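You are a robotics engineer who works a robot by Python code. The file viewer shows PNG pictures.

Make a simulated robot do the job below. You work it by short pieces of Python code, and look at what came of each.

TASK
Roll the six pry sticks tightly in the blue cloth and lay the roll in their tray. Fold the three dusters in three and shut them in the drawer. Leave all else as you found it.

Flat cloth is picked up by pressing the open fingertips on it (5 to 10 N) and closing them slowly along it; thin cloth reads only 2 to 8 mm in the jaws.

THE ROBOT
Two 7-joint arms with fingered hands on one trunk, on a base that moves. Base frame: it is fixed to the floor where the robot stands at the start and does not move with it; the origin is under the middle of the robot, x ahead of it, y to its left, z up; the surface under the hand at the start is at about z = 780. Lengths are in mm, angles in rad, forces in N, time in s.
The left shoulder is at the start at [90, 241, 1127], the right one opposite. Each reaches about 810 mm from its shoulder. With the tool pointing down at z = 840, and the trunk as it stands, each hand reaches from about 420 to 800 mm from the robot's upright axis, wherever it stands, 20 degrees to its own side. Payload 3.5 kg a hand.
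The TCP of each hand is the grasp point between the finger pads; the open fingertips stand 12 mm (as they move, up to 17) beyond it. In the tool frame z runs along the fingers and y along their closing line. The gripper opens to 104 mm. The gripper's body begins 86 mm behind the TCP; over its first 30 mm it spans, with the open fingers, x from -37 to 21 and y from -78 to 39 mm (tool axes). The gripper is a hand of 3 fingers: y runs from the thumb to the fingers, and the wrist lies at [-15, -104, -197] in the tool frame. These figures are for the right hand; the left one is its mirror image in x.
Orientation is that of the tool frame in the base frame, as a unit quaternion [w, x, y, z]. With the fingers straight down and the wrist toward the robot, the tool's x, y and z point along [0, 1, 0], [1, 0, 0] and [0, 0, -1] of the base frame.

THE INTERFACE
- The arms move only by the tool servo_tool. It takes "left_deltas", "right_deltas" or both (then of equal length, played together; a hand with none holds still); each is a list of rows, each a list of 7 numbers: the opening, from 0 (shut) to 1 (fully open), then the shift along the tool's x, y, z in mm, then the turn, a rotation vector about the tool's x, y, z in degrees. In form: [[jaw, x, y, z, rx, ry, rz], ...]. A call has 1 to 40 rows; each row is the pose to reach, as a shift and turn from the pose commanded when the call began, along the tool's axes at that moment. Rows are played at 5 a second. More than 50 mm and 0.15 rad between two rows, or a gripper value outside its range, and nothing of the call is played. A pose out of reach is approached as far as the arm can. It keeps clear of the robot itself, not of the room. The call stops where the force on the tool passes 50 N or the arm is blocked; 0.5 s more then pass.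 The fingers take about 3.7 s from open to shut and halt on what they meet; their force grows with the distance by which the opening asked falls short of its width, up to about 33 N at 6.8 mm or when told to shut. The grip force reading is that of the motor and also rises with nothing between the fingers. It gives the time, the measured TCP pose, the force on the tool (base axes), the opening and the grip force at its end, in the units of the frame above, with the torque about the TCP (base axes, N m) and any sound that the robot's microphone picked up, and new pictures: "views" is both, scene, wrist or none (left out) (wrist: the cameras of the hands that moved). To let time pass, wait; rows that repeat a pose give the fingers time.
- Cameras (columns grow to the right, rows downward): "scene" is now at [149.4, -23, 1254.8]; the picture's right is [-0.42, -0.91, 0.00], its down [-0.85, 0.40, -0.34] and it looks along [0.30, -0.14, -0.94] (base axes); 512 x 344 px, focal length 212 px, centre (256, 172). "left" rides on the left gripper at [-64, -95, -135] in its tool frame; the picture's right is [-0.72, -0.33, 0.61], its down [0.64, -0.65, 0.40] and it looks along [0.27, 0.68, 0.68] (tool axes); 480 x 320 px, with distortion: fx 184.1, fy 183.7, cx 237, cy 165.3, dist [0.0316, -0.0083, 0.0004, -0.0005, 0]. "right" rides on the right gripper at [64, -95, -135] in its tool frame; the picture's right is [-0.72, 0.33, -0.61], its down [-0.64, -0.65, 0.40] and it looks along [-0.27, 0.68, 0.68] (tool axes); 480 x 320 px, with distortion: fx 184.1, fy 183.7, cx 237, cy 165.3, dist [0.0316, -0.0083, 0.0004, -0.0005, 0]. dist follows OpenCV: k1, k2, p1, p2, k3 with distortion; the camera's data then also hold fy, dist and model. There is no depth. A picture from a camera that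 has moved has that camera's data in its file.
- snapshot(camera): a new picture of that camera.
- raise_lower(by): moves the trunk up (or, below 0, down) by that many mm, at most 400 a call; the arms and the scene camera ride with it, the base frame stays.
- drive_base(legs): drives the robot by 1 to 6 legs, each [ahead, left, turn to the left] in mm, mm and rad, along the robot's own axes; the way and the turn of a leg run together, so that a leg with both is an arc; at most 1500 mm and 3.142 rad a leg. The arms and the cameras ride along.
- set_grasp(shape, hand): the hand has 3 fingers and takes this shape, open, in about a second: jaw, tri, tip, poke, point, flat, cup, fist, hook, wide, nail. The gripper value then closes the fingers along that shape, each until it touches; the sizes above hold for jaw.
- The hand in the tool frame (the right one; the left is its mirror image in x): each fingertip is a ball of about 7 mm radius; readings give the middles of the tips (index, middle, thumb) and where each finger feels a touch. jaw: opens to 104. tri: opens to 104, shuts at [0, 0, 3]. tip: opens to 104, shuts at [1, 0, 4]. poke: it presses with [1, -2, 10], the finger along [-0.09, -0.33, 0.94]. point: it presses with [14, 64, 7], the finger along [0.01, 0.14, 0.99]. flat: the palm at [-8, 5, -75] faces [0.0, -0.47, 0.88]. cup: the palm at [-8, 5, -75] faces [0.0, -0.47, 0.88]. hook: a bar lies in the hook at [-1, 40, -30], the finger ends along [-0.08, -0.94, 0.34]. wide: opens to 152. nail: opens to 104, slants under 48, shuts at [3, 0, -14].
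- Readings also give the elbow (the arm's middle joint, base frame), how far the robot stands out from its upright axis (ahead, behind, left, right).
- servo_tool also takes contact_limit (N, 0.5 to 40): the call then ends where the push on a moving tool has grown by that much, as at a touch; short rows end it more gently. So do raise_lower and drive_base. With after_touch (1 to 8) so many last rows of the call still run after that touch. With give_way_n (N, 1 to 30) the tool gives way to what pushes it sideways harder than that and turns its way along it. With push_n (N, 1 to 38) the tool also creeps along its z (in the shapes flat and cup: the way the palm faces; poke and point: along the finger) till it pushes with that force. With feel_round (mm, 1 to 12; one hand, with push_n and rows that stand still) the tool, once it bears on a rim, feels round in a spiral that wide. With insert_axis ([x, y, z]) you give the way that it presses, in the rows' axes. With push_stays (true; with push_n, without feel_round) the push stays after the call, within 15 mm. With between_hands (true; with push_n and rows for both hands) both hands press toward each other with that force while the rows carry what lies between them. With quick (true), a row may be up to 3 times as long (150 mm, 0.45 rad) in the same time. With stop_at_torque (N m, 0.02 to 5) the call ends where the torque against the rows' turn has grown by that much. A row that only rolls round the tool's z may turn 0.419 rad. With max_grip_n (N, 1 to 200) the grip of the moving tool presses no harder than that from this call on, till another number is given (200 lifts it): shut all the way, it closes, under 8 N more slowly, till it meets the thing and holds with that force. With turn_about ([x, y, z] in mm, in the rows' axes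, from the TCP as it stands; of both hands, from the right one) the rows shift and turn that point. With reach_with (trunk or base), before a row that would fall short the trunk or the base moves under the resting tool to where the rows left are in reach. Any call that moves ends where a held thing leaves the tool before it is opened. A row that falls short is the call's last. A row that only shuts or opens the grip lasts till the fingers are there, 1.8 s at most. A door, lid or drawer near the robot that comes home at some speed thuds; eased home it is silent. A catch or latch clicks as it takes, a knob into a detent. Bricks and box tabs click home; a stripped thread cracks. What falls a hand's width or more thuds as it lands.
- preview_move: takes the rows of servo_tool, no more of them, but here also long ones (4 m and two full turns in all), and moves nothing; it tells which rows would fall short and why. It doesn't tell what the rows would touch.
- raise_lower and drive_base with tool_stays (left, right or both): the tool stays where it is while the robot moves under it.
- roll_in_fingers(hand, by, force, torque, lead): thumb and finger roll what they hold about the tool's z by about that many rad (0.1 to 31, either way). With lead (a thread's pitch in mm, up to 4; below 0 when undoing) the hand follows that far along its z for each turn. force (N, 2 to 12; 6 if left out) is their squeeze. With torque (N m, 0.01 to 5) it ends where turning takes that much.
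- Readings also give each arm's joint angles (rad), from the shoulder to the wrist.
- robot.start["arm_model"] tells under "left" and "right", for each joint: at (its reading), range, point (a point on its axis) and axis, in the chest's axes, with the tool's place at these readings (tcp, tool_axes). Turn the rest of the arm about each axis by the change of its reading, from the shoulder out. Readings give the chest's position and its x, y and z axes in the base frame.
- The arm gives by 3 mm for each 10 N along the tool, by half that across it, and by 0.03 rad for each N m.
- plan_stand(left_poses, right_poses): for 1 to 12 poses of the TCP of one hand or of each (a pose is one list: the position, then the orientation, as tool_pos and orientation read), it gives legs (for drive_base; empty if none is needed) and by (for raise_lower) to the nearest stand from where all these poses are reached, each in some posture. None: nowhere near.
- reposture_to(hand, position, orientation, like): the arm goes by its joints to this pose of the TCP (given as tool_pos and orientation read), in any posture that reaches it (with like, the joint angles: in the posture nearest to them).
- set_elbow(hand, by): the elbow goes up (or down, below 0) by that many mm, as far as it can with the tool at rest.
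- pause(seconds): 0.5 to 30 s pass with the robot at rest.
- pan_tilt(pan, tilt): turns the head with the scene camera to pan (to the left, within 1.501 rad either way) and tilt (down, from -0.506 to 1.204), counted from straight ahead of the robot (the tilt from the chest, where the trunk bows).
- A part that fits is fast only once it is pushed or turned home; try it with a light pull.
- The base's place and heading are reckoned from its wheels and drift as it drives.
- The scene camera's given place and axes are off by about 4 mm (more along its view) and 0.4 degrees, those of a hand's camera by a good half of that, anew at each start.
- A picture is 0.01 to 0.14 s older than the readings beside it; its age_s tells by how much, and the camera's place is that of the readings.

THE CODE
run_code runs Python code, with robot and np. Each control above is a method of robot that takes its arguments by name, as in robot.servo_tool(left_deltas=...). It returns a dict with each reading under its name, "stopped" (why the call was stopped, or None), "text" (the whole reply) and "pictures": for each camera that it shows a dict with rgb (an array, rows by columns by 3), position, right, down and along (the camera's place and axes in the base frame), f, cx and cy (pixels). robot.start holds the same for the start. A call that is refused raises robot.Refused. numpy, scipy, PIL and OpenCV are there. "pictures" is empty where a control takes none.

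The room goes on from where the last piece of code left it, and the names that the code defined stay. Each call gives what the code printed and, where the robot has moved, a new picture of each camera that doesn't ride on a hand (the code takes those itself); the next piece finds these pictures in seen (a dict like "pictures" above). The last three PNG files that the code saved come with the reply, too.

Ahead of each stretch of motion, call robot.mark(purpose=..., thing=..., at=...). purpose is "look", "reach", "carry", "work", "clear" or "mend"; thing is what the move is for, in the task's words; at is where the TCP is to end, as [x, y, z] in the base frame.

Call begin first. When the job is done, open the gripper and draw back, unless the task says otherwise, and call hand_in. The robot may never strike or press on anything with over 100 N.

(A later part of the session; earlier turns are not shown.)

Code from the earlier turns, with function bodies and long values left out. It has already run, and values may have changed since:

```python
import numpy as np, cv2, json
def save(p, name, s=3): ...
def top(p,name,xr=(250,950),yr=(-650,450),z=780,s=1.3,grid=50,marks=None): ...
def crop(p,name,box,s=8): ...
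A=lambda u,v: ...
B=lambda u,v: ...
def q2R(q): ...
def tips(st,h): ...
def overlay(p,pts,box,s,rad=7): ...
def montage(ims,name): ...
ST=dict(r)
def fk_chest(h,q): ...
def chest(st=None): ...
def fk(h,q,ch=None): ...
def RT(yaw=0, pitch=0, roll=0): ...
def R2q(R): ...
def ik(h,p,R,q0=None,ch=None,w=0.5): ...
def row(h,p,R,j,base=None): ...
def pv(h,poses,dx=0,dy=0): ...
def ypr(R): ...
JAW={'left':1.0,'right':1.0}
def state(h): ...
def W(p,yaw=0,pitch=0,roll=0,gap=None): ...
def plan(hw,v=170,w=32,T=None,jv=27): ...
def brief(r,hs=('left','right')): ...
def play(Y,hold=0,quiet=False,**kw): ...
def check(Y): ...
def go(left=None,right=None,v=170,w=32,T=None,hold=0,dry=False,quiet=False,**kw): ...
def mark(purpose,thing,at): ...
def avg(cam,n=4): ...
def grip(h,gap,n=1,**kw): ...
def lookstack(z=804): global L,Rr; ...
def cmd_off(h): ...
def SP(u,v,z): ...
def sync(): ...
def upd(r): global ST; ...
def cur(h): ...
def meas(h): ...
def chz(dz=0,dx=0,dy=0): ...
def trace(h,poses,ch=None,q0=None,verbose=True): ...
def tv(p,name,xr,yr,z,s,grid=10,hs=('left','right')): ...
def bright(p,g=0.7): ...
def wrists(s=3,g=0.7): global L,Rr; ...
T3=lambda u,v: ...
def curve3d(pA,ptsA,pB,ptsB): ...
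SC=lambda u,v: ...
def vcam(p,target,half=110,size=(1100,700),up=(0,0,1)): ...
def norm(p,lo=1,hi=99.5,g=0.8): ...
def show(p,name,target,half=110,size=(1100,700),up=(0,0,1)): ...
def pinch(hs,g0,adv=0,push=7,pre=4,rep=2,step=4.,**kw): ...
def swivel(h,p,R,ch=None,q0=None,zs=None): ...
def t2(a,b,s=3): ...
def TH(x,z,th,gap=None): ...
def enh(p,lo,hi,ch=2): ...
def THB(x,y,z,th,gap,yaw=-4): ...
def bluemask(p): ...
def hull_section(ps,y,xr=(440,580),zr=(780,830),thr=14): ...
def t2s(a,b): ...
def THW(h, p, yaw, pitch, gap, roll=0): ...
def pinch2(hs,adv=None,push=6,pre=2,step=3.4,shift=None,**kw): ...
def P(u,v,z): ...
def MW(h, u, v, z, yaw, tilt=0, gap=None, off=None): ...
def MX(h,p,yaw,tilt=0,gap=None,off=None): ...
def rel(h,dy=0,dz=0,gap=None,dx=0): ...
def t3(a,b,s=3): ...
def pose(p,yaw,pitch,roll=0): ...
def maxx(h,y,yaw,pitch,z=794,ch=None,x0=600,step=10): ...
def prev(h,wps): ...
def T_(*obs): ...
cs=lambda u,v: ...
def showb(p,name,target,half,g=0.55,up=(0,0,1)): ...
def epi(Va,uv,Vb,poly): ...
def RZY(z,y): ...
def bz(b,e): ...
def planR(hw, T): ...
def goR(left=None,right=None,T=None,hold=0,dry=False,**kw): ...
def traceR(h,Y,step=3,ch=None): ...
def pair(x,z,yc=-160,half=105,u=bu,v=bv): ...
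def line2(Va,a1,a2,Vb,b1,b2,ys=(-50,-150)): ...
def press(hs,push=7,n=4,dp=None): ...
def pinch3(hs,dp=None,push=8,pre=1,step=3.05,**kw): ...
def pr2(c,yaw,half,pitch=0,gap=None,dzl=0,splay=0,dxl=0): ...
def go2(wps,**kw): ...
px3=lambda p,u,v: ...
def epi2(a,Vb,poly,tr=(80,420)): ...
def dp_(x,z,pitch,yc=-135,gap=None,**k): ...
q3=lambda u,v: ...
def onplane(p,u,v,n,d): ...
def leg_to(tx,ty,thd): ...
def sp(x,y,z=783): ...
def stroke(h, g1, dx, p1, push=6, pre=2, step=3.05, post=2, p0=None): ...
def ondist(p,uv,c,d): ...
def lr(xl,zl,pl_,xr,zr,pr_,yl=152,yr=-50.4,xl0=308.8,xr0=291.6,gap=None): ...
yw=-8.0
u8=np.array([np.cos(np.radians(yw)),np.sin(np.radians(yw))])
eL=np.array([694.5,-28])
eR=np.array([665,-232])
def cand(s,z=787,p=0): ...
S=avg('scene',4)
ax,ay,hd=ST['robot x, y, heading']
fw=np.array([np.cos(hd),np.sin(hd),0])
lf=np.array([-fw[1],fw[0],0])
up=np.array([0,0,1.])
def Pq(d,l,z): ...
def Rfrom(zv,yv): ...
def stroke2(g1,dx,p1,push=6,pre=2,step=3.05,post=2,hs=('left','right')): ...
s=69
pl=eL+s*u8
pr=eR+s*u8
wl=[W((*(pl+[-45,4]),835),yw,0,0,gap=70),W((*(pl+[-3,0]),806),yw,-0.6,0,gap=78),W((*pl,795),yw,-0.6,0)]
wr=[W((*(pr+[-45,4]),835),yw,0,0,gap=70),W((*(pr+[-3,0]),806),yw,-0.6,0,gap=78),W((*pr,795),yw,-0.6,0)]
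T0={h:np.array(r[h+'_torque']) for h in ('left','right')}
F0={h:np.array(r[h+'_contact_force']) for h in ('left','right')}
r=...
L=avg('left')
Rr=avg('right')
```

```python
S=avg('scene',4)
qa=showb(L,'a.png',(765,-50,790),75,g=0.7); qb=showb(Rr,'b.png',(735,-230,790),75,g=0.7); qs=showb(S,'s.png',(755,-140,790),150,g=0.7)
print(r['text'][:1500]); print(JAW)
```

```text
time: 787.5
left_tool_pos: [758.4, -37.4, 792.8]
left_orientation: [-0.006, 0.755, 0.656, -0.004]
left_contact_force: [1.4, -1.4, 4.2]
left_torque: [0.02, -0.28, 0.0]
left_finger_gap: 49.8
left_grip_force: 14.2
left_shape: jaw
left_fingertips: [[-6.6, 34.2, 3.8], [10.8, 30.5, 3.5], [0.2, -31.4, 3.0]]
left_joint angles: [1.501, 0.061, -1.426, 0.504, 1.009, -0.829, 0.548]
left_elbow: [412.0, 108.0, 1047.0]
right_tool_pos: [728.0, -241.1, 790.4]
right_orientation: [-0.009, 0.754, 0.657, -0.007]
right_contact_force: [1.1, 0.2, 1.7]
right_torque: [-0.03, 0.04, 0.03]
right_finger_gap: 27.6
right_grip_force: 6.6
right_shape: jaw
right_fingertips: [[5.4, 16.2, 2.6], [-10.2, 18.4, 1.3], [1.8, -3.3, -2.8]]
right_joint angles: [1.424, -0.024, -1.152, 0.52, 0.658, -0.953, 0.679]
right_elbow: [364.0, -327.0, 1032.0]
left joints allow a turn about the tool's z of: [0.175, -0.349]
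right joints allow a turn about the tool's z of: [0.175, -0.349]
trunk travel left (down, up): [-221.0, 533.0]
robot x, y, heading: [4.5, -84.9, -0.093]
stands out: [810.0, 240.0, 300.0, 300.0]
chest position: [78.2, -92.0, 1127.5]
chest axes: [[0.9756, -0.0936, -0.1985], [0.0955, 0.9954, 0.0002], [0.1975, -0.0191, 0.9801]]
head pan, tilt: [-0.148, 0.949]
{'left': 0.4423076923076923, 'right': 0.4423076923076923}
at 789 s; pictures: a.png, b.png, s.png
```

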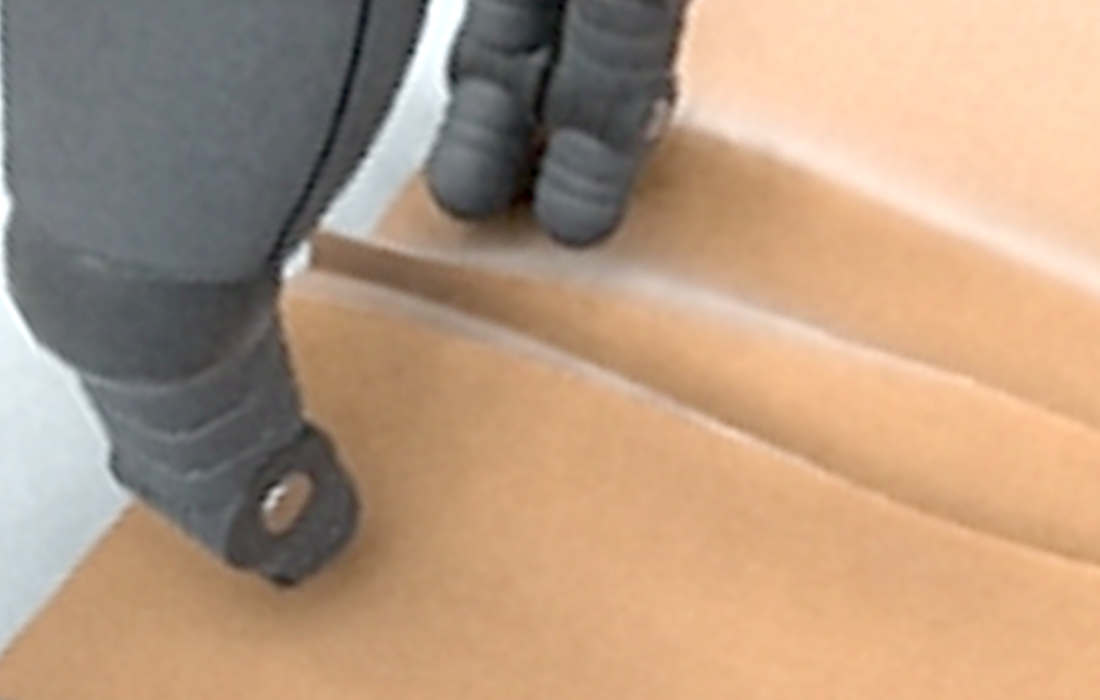

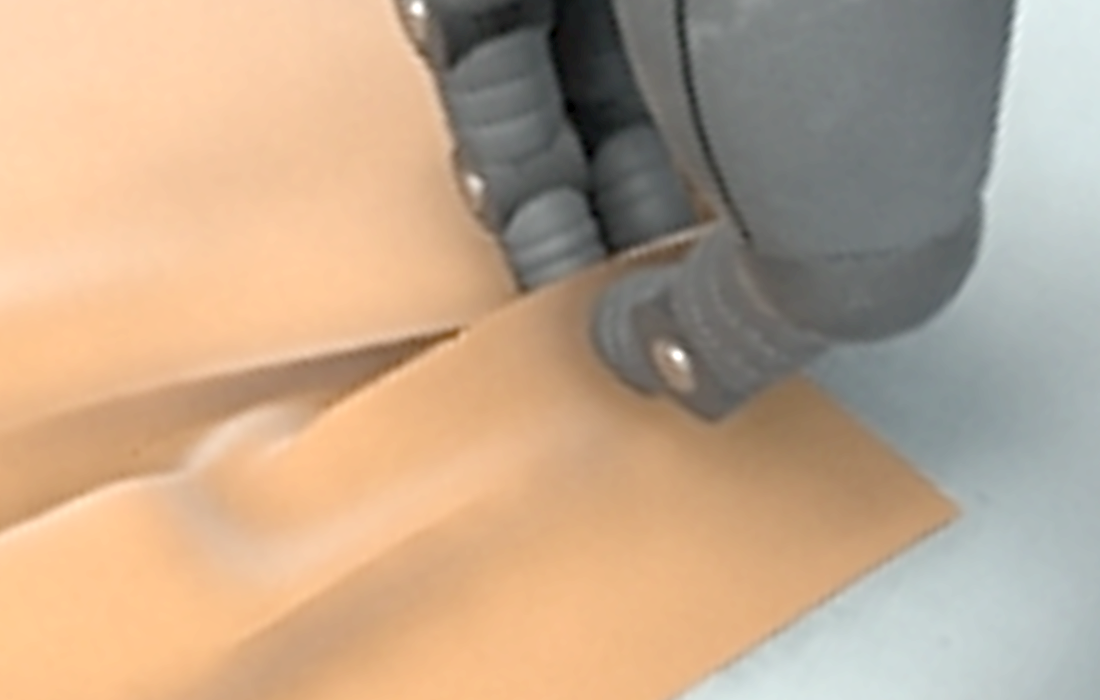

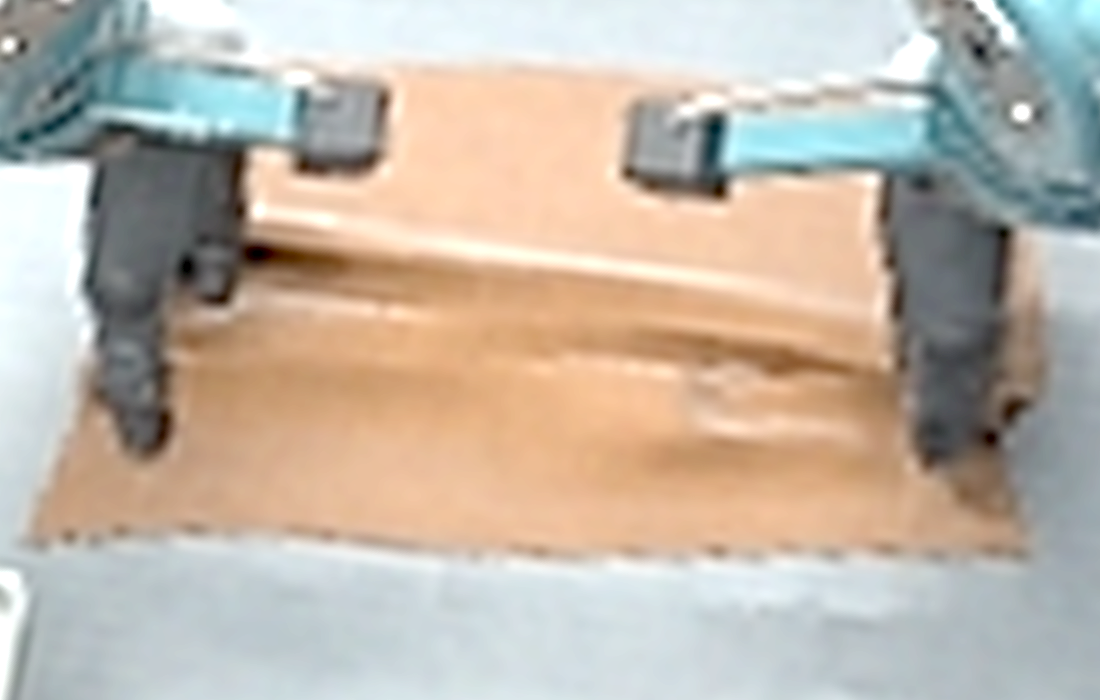

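```python
rr=robot.snapshot(camera='right'); print([k for k in rr.keys()][:30])
if 'right_finger_gap' in rr: print(rr['right_finger_gap'],rr['left_finger_gap'],rr['right_fingertips'],rr['left_fingertips'])
L=avg('left'); Rr=avg('right'); S=avg('scene',4)
qa=showb(L,'a.png',(765,-50,790),75,g=0.7); qb=showb(Rr,'b.png',(735,-230,790),75,g=0.7); top(bright(Rr,0.8),'s.png',(630,990),(-330,40),782.5,3,20)
```

```text
['stopped', 'text', 'taken', 'pictures']
at 789 s; pictures: a.png, b.png, s.png
```

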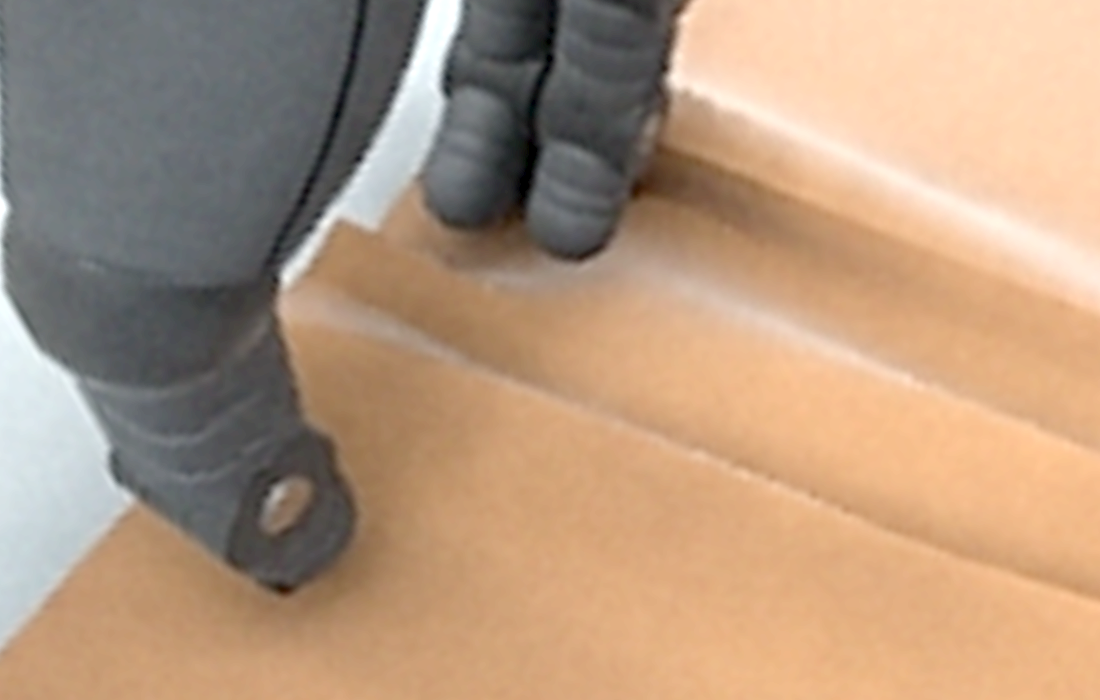

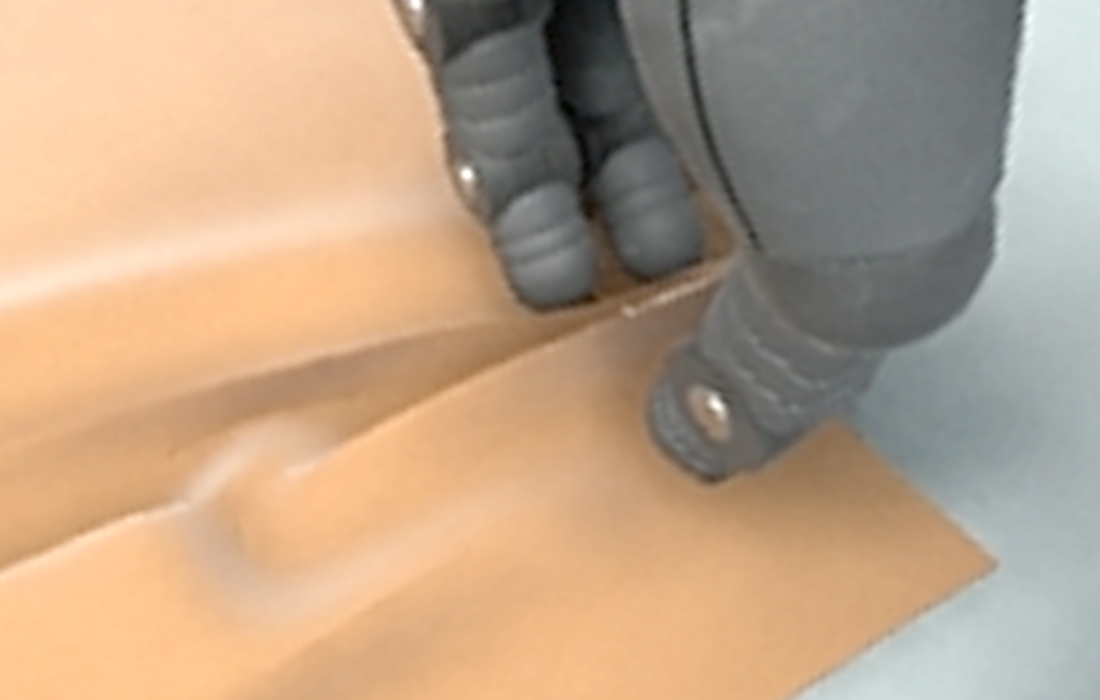

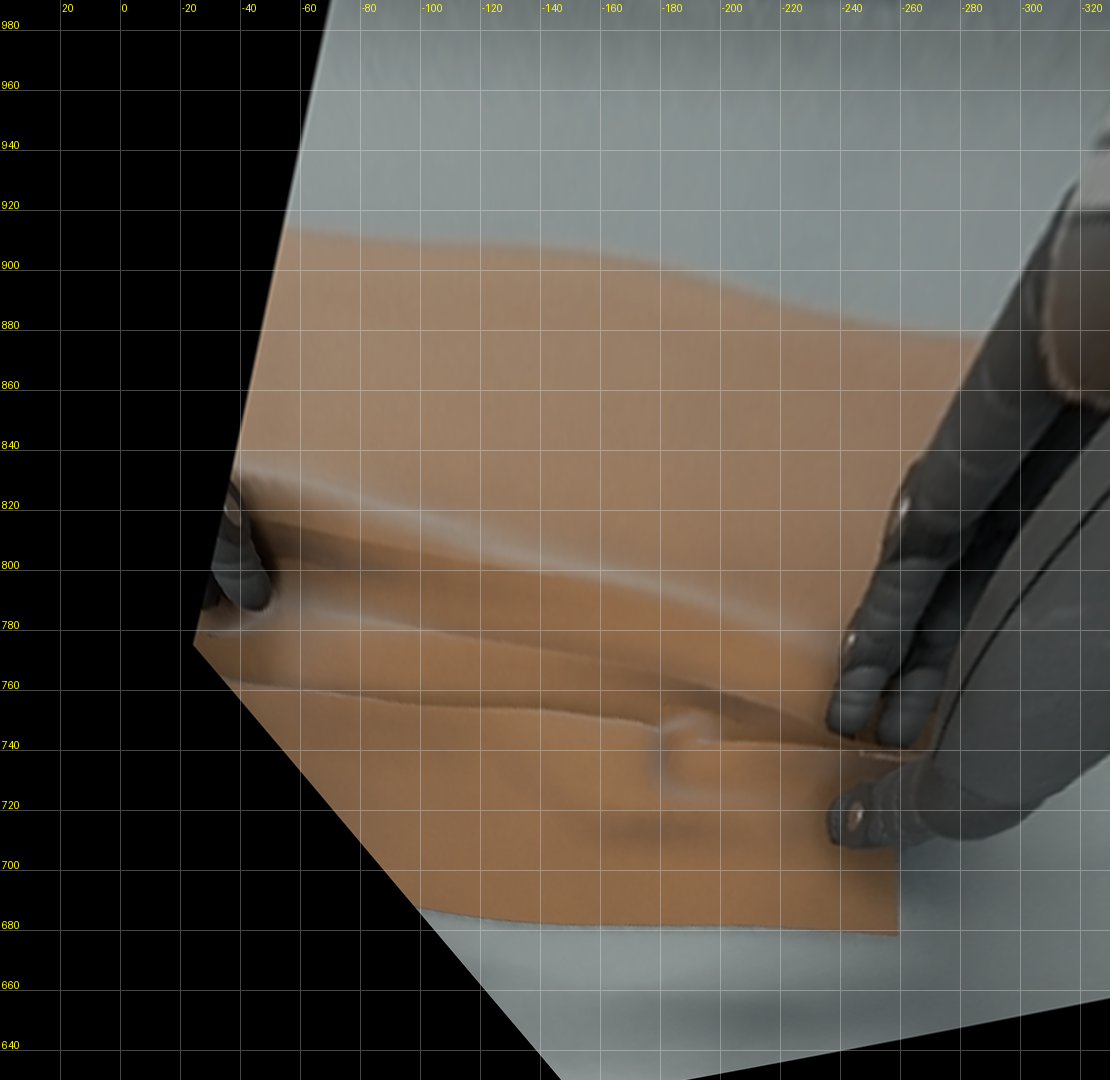

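```python
def multi(plan_,n,push,pre=1,post=1):
    # plan_[h]=(g0,g1,dx,pitch)
    P0={h:cur(h)[0] for h in plan_}; A0={h:ypr(cur(h)[1]) for h in plan_}; done=0; fr=[0.]*pre+[(i+1)/n for i in range(n)]+[1.]*post
    for attempt in range(5):
        args={}
        for h,(g0,g1,dx,p1) in plan_.items():
            Pc,_=cur(h); y0,p0,_=A0[h]; u=np.array([np.cos(np.radians(y0)),np.sin(np.radians(y0)),0]); rows=[]
            for f in fr[done:]:
                t=P0[h]+f*dx*u; t[2]=Pc[2]; rows.append([float(v) for v in row(h,t,RT(y0,p0+(p1-p0)*min(1,4*f+0.3),0),(g0+(g1-g0)*f)/104.)])
            args[h+'_deltas']=rows
        r=upd(robot.servo_tool(**args,push_n=push)); brief(r,tuple(plan_))
        if not r['stopped']:
            for h in plan_: JAW[h]=plan_[h][1]/104.
            break
        k=int(r['stopped'].split('row ')[1].split()[0].strip(':')); done=min(len(fr)-1,done+k)
        for h in plan_: JAW[h]=(plan_[h][0]+(plan_[h][1]-plan_[h][0])*fr[done-1])/104.
        if 'left the tool' not in r['stopped']: break
    return r
mark('mend','brown duster',(732,-34,792))
r=multi({'left':(48,80,-28,0.7),'right':(28,90,-32,0.7)},14,6)
L=avg('left'); Rr=avg('right'); top(bright(L,0.8),'a.png',(600,960),(-330,40),782.5,3,20); top(bright(Rr,0.8),'b.png',(600,960),(-330,40),782.5,3,20)
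print(tips(ST,'left').round(),tips(ST,'right').round())
```

```text
t 792.3 stopped: None
  left [729.3, -33.0, 792.0] [-8.   0.7 -0.1] F [0.4, -0.4, 7.1] gap 80.7 grip 10.4 elb [411.0, 167.0, 1038.0]
  right [695.5, -236.0, 791.6] [-8.   1.1 -0. ] F [-0.7, 0.3, 5.9] gap 90.6 grip 10.2 elb [349.0, -381.0, 1004.0]
  + left joints allow a turn about the tool's z of [0.698, -0.698]
  + right joints allow a turn about the tool's z of [0.698, -0.873]
[[773. -45. 788.]
 [781. -28. 788.]
 [681. -27. 788.]] [[ 746. -237.  789.]
 [ 747. -254.  788.]
 [ 641. -228.  788.]]
at 792 s; pictures: scene, a.png, b.png
```

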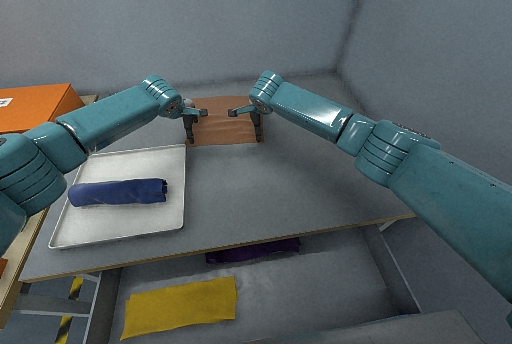

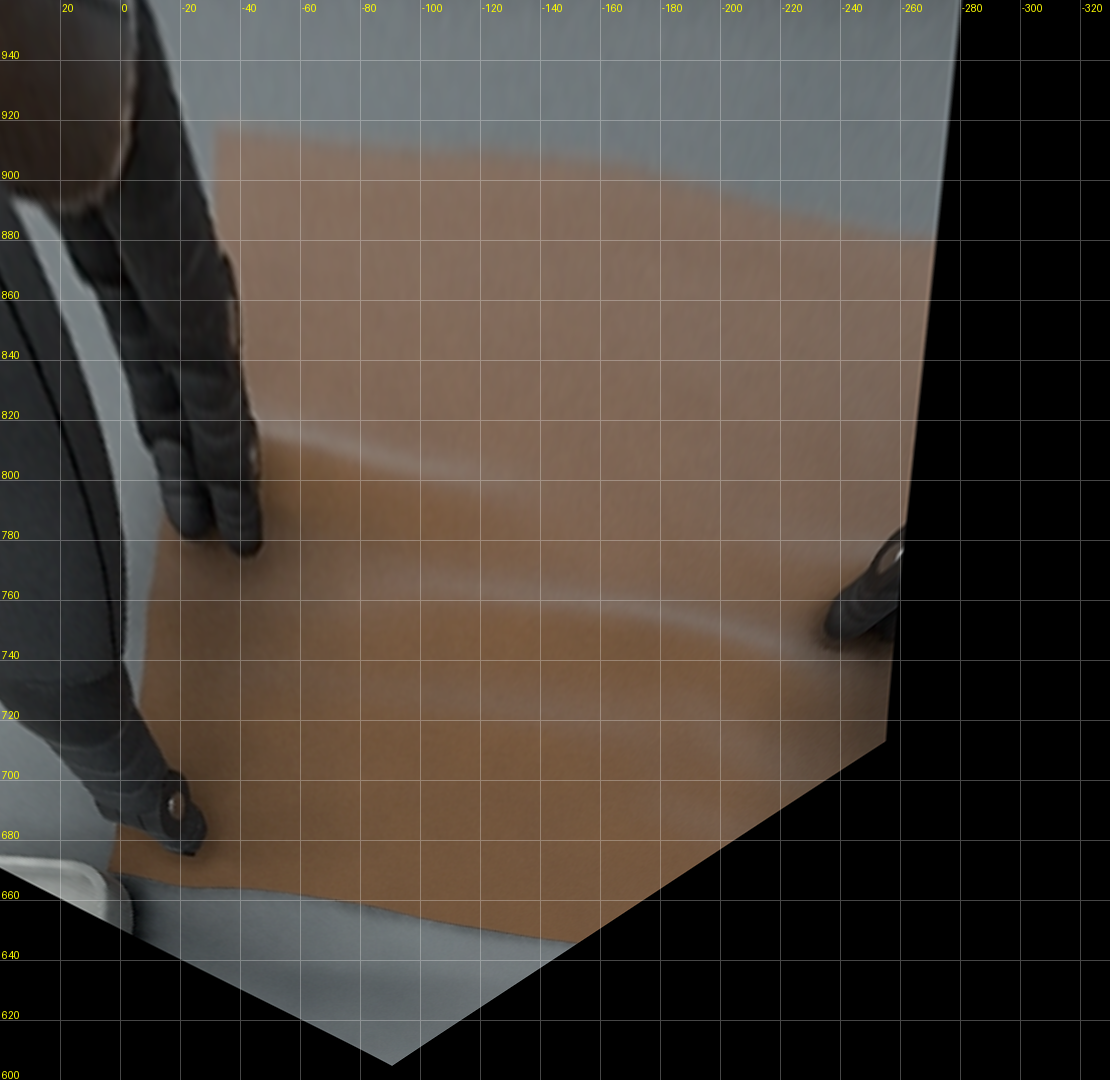

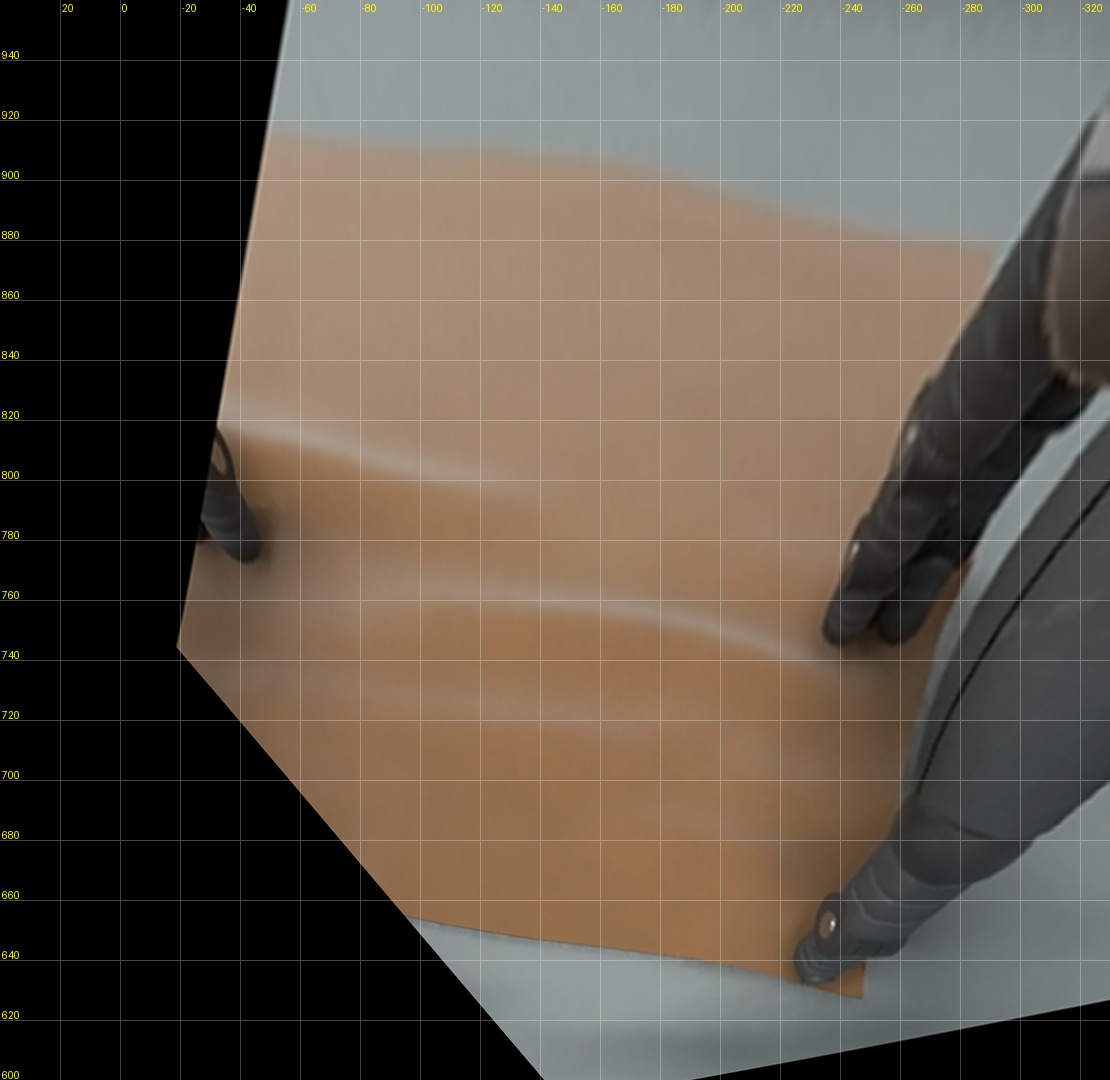

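```python
yw=-8.6; pl=np.array([744,-36.]); pr=np.array([713,-238.])
wl=[W((731,-33.5,801),yw,0.3,0,gap=79),W((*pl,802),yw,0,0,gap=47),W((*pl,794.5),yw,-0.2,0,gap=45)]
wr=[W((697,-236.3,801),yw,0.5,0,gap=88),W((*pr,802),yw,0,0,gap=47),W((*pr,794.5),yw,-0.2,0,gap=45)]
mark('reach','brown duster',wl[-1])
r=go(left=wl,right=wr,T=[0.4,1.5,0.5])
T0={h:np.array(r[h+'_torque']) for h in ('left','right')}; F0={h:np.array(r[h+'_contact_force']) for h in ('left','right')}
if max(abs(F0[h][2]) for h in F0)<2.5: press(['left','right'],push=8)
```

```text
t 795.2 stopped: None
  left [744.5, -36.3, 794.9] [-8.5 -0.6 -0.1] F [-0.1, -0.3, 0.0] gap 45.0 grip 0.0 elb [413.0, 143.1, 1042.0]
  right [714.2, -237.7, 793.9] [-8.5 -0.5 -0.3] F [0.0, -0.1, 0.6] gap 44.4 grip 0.2 elb [358.0, -355.0, 1018.0]
  + left joints allow a turn about the tool's z of [0.349, -0.524]
  + right joints allow a turn about the tool's z of [0.349, -0.698]
t 796.6 stopped: None
  left [745.1, -36.4, 792.3] [-8.5  0.1 -0.1] F [-0.7, 0.2, 9.0] gap 45.3 grip 0.0 elb [412.0, 141.0, 1040.0]
  right [714.4, -237.4, 792.4] [-8.5 -0.1 -0.3] F [-0.3, -0.9, 8.4] gap 45.0 grip 0.1 elb [358.0, -353.0, 1017.0]
  + left_mean force [-0.63, 0.18, 6.3]
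  + right_mean force [0.1, -0.56, 5.92]
  + left joints allow a turn about the tool's z of [0.349, -0.524]
  + right joints allow a turn about the tool's z of [0.349, -0.698]
left M [ 0.04 -0.19 -0.01] F [-0.6  0.5  9. ] load at (along y of tool) 20 mm [[-5.8, 29.0, 4.4], [11.4, 28.7, 4.7], [0.8, -30.9, 3.6]] None
right M [-0.02 -0.02 -0.04] F [-0.3 -0.8  7.8] load at (along y of tool) 3 mm [[5.0, 28.7, 3.6], [-11.3, 29.7, 4.0], [-0.4, -29.6, 3.6]] None
at 797 s; pictures: scene
```

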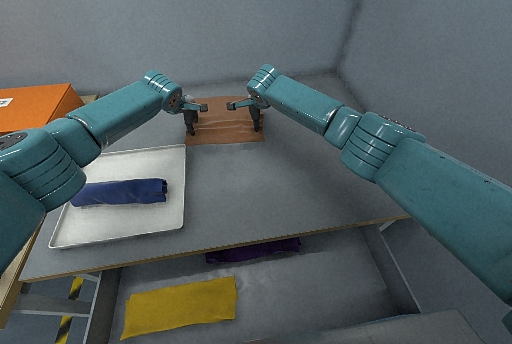

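```python
mark('work','brown duster',wl[-1])
rx={'left':-0.35,'right':0.0}
args={h+'_deltas':[[JAW[h],0,0,0,rx[h],0,0]]*2+[[0.,0,0,0,rx[h],0,0]]*4 for h in rx}
r=upd(robot.servo_tool(**args,push_n=9)); brief(r); JAW['left']=JAW['right']=0.
print(r['left_fingertips'],r['right_fingertips'])
L=avg('left'); Rr=avg('right')
qa=showb(L,'a.png',(745,-55,790),75,g=0.7); qb=showb(Rr,'b.png',(715,-220,790),75,g=0.7); top(bright(Rr,0.8),'s.png',(600,960),(-330,40),782.5,3,20)
```

```text
t 801.1 stopped: None
  left [745.4, -37.4, 791.3] [-8.8  0.2  0. ] F [1.3, -1.2, 9.7] gap 0.0 grip 33.1 elb [412.0, 139.0, 1039.0]
  right [714.3, -237.5, 791.8] [-8.4 -0.1 -0.3] F [0.7, -1.4, 10.0] gap 1.5 grip 33.4 elb [358.0, -353.0, 1016.0]
  + left_mean force [-0.02, -1.03, 8.57]
  + right_mean force [0.39, 0.02, 8.88]
  + left joints allow a turn about the tool's z of [0.349, -0.524]
  + right joints allow a turn about the tool's z of [0.349, -0.698]
[[-5.8, 6.4, 3.3], [11.5, -2.3, 2.8], [-3.2, -6.9, 1.2]] [[7.8, 8.6, 1.2], [-10.8, -0.2, 3.4], [4.1, -6.1, 1.3]]
at 801 s; pictures: scene, a.png, b.png, s.png
```

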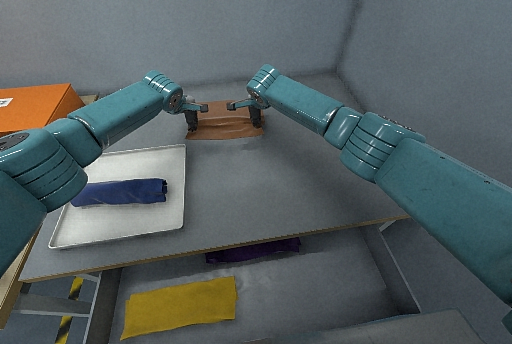

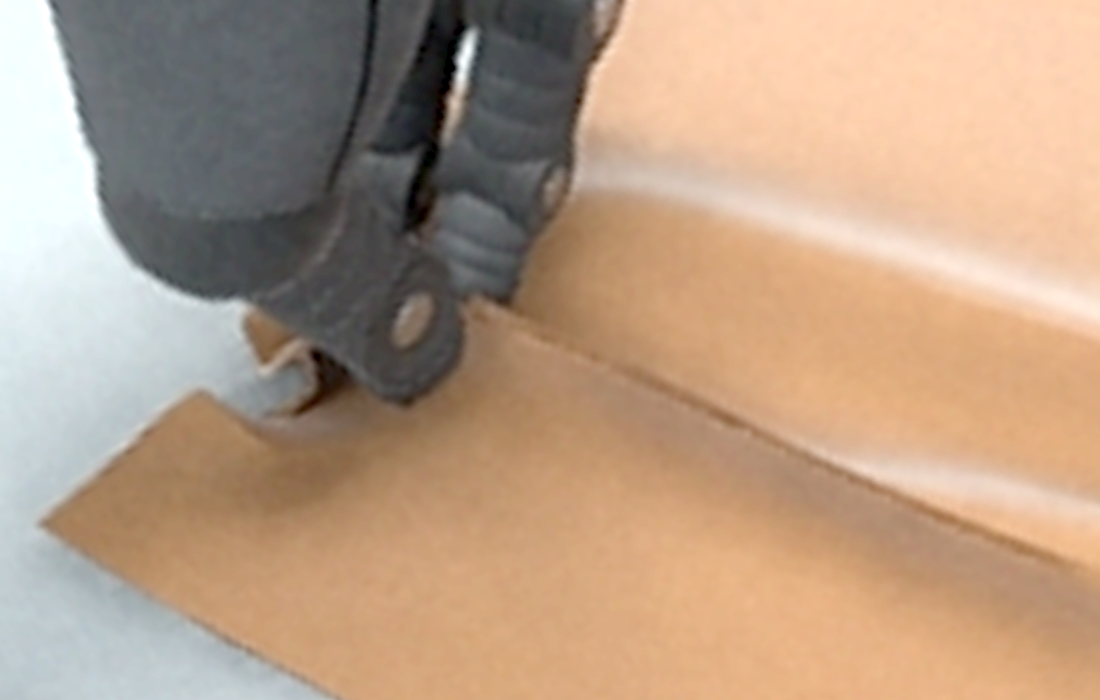

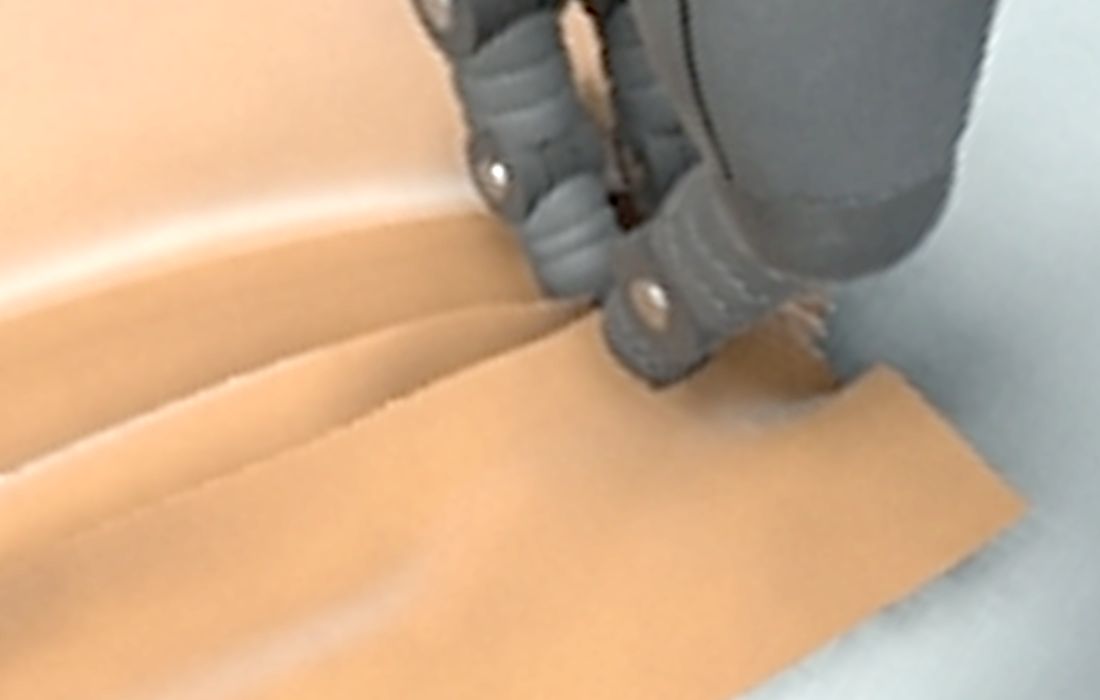

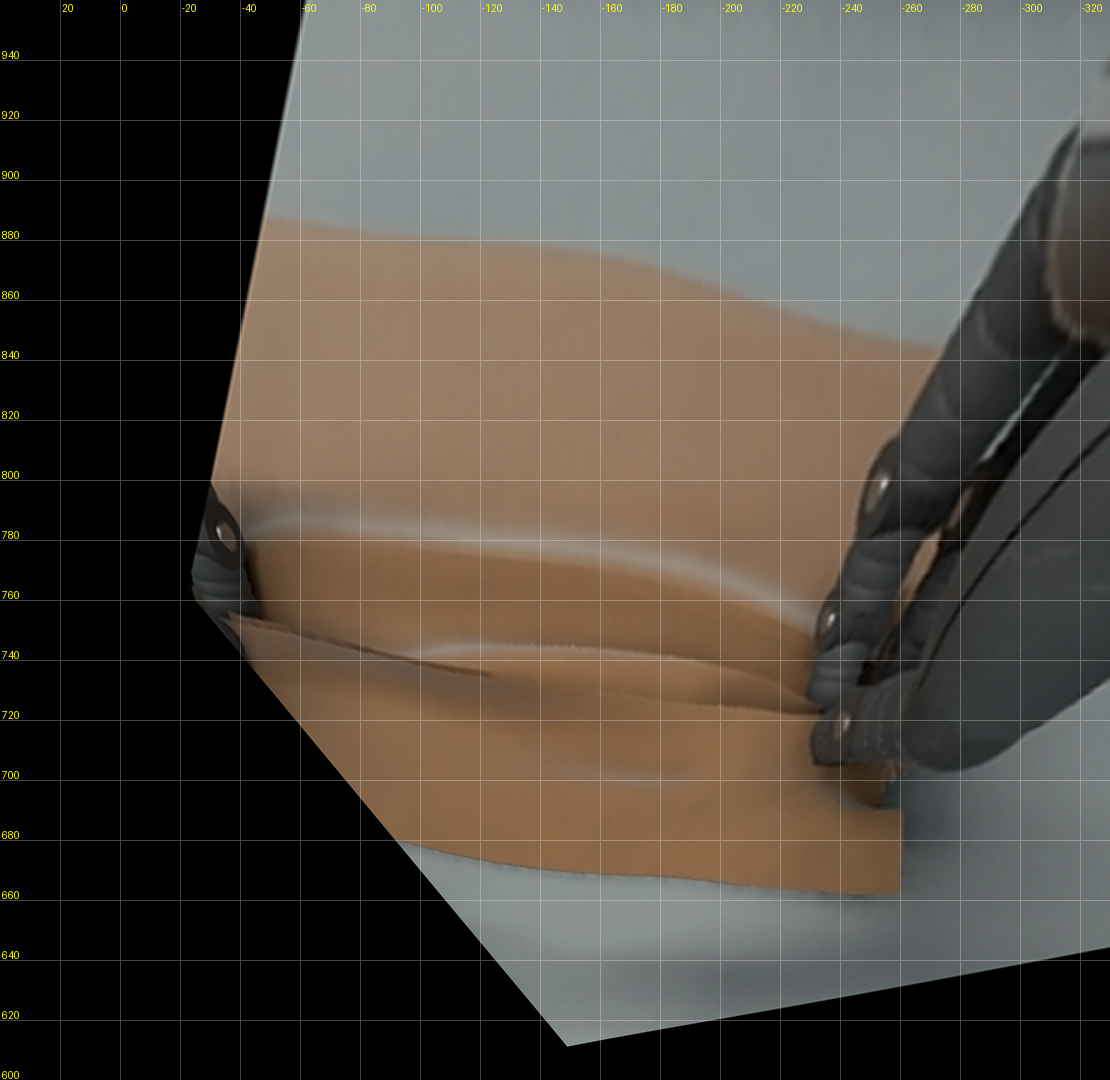

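```python
mark('carry','brown duster',(745,-37,826))
r=go(left=[W((745,-37,826),yw,0,0)],right=[W((714,-237.5,826),yw,0,0)],v=45)
print(r['left_fingertips'],r['right_fingertips'])
L=avg('left'); Rr=avg('right'); S=avg('scene',4)
qa=showb(L,'a.png',(745,-55,805),75,g=0.7); qb=showb(Rr,'b.png',(715,-220,805),75,g=0.7); qs=showb(S,'s.png',(735,-140,800),150,g=0.7)
```

```text
t 803.5 stopped: None
  left [745.4, -36.9, 825.9] [-8.6 -0.3 -0. ] F [-0.3, -2.2, -0.6] gap 0.0 grip 33.2 elb [416.0, 151.0, 1054.0]
  right [714.9, -237.4, 825.6] [-8.9 -0.4  0.2] F [1.1, 1.6, 0.9] gap 0.0 grip 33.6 elb [361.0, -363.0, 1027.0]
  + left joints allow a turn about the tool's z of [0.524, -0.698]
  + right joints allow a turn about the tool's z of [0.524, -0.698]
[[-6.3, 8.4, 2.8], [11.5, -2.3, 2.8], [-4.0, -5.8, 0.7]] [[4.3, 10.9, 2.8], [-10.1, -12.4, -2.8], [0.6, -0.1, -0.6]]
at 804 s; pictures: scene, a.png, b.png, s.png
```

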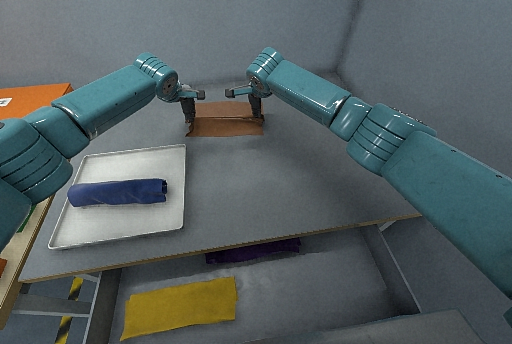

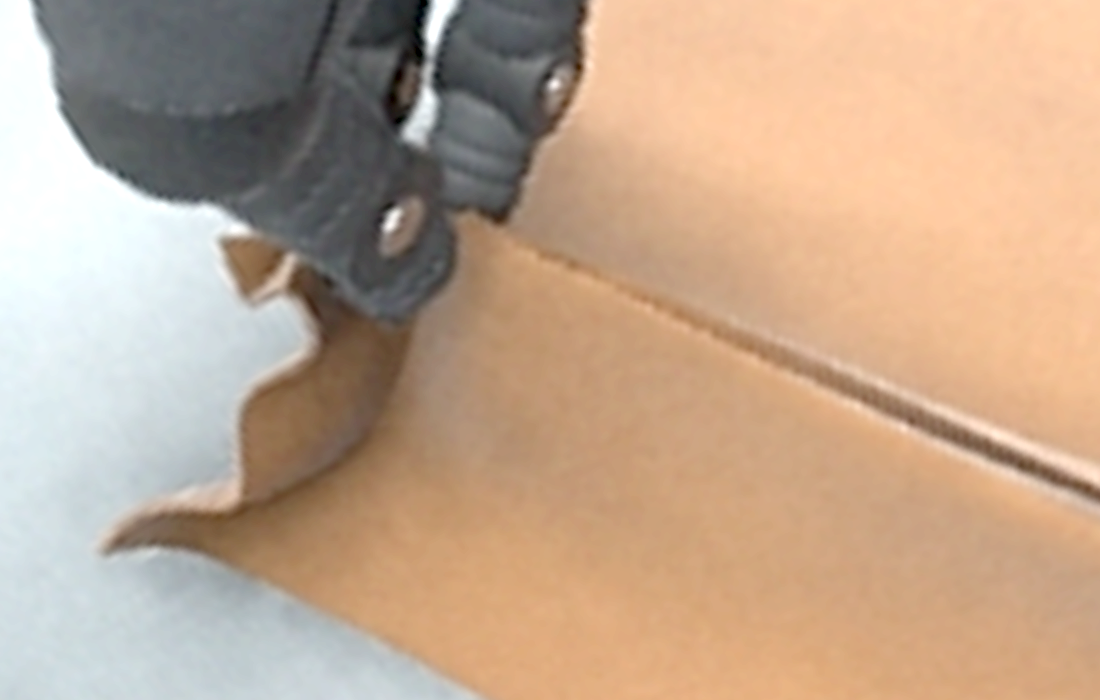

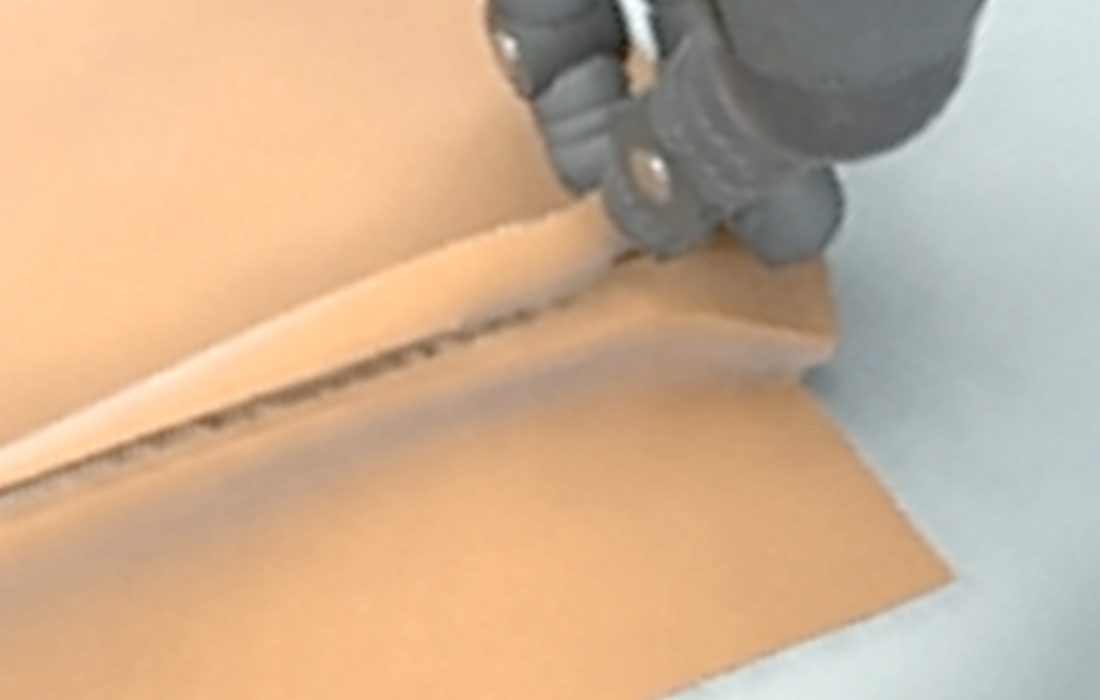

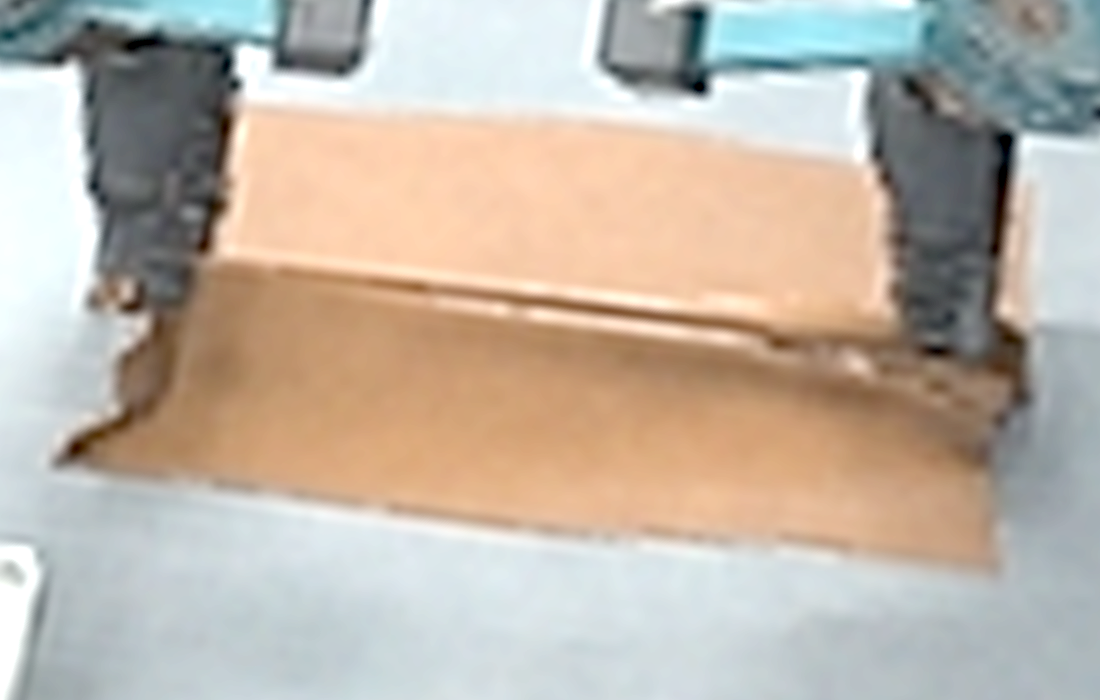

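```python
wps=[pr2((732,-137.5,850),-8.5,99.8,0),pr2((738,-138,915),-8,99.8,0),pr2((725,-138,975),-7,99.8,0),pr2((690,-140,1020),-6,99.8,1)]
_=trace('left',[w[0] for w in wps]); _=trace('right',[w[1] for w in wps])
mark('carry','brown duster',wps[-1][0])
r=go2(wps,v=[50,80,90,90])
print(r['left_fingertips'],r['right_fingertips'])
L=avg('left'); Rr=avg('right'); S=avg('scene',4)
save(bright(L,0.8),'a.png',3); save(bright(Rr,0.8),'b.png',3); qs=showb(S,'s.png',(690,-140,935),190,g=0.8)
```

```text
l [747 -39 850  -8   0   0] err 0.0 margin 0.62 j2 elb [ 418.  154. 1065.] q4 0.85 q6 -1.00
   l [752 -39 915  -8   0   0] err 0.0 margin 0.61 j2 elb [ 423.  152. 1098.] q4 0.85 q6 -1.11
   l [737 -39 975  -7   0   0] err 0.0 margin 0.65 j2 elb [ 423.  166. 1126.] q4 0.97 q6 -1.25
   l [ 700  -41 1020   -6    1    0] err 0.0 margin 0.61 j6 elb [ 420.  192. 1144.] q4 1.22 q6 -1.39
   r [ 717 -236  850   -8    0    0] err 0.0 margin 0.50 j2 elb [ 364. -365. 1038.] q4 0.87 q6 -1.18
   r [ 724 -237  915   -8    0    0] err 0.0 margin 0.49 j2 elb [ 372. -363. 1071.] q4 0.85 q6 -1.27
   r [ 713 -237  975   -7    0    0] err 0.0 margin 0.52 j2 elb [ 374. -374. 1096.] q4 0.95 q6 -1.40
   r [ 680 -239 1020   -6    1    0] err 0.0 margin 0.45 j6 elb [ 369. -403. 1104.] q4 1.20 q6 -1.56
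t 807.0 stopped: None
  left [700.5, -39.9, 1019.6] [-5.9  0.9 -0. ] F [-0.1, -0.8, -0.6] gap 0.0 grip 33.4 elb [420.0, 192.0, 1143.0]
  right [679.4, -240.0, 1019.2] [-6.2  1.1  0.1] F [0.4, 0.4, -0.7] gap 0.0 grip 32.3 elb [369.0, -403.0, 1103.0]
  + left joints allow a turn about the tool's z of [1.222, -1.047]
  + right joints allow a turn about the tool's z of [1.047, -1.222]
[[-6.3, 8.4, 2.8], [11.5, -2.3, 2.8], [-4.0, -5.8, 0.7]] [[4.3, 10.9, 2.8], [-10.1, -12.4, -2.8], [0.6, -0.1, -0.6]]
at 807 s; pictures: scene, a.png, b.png, s.png
```

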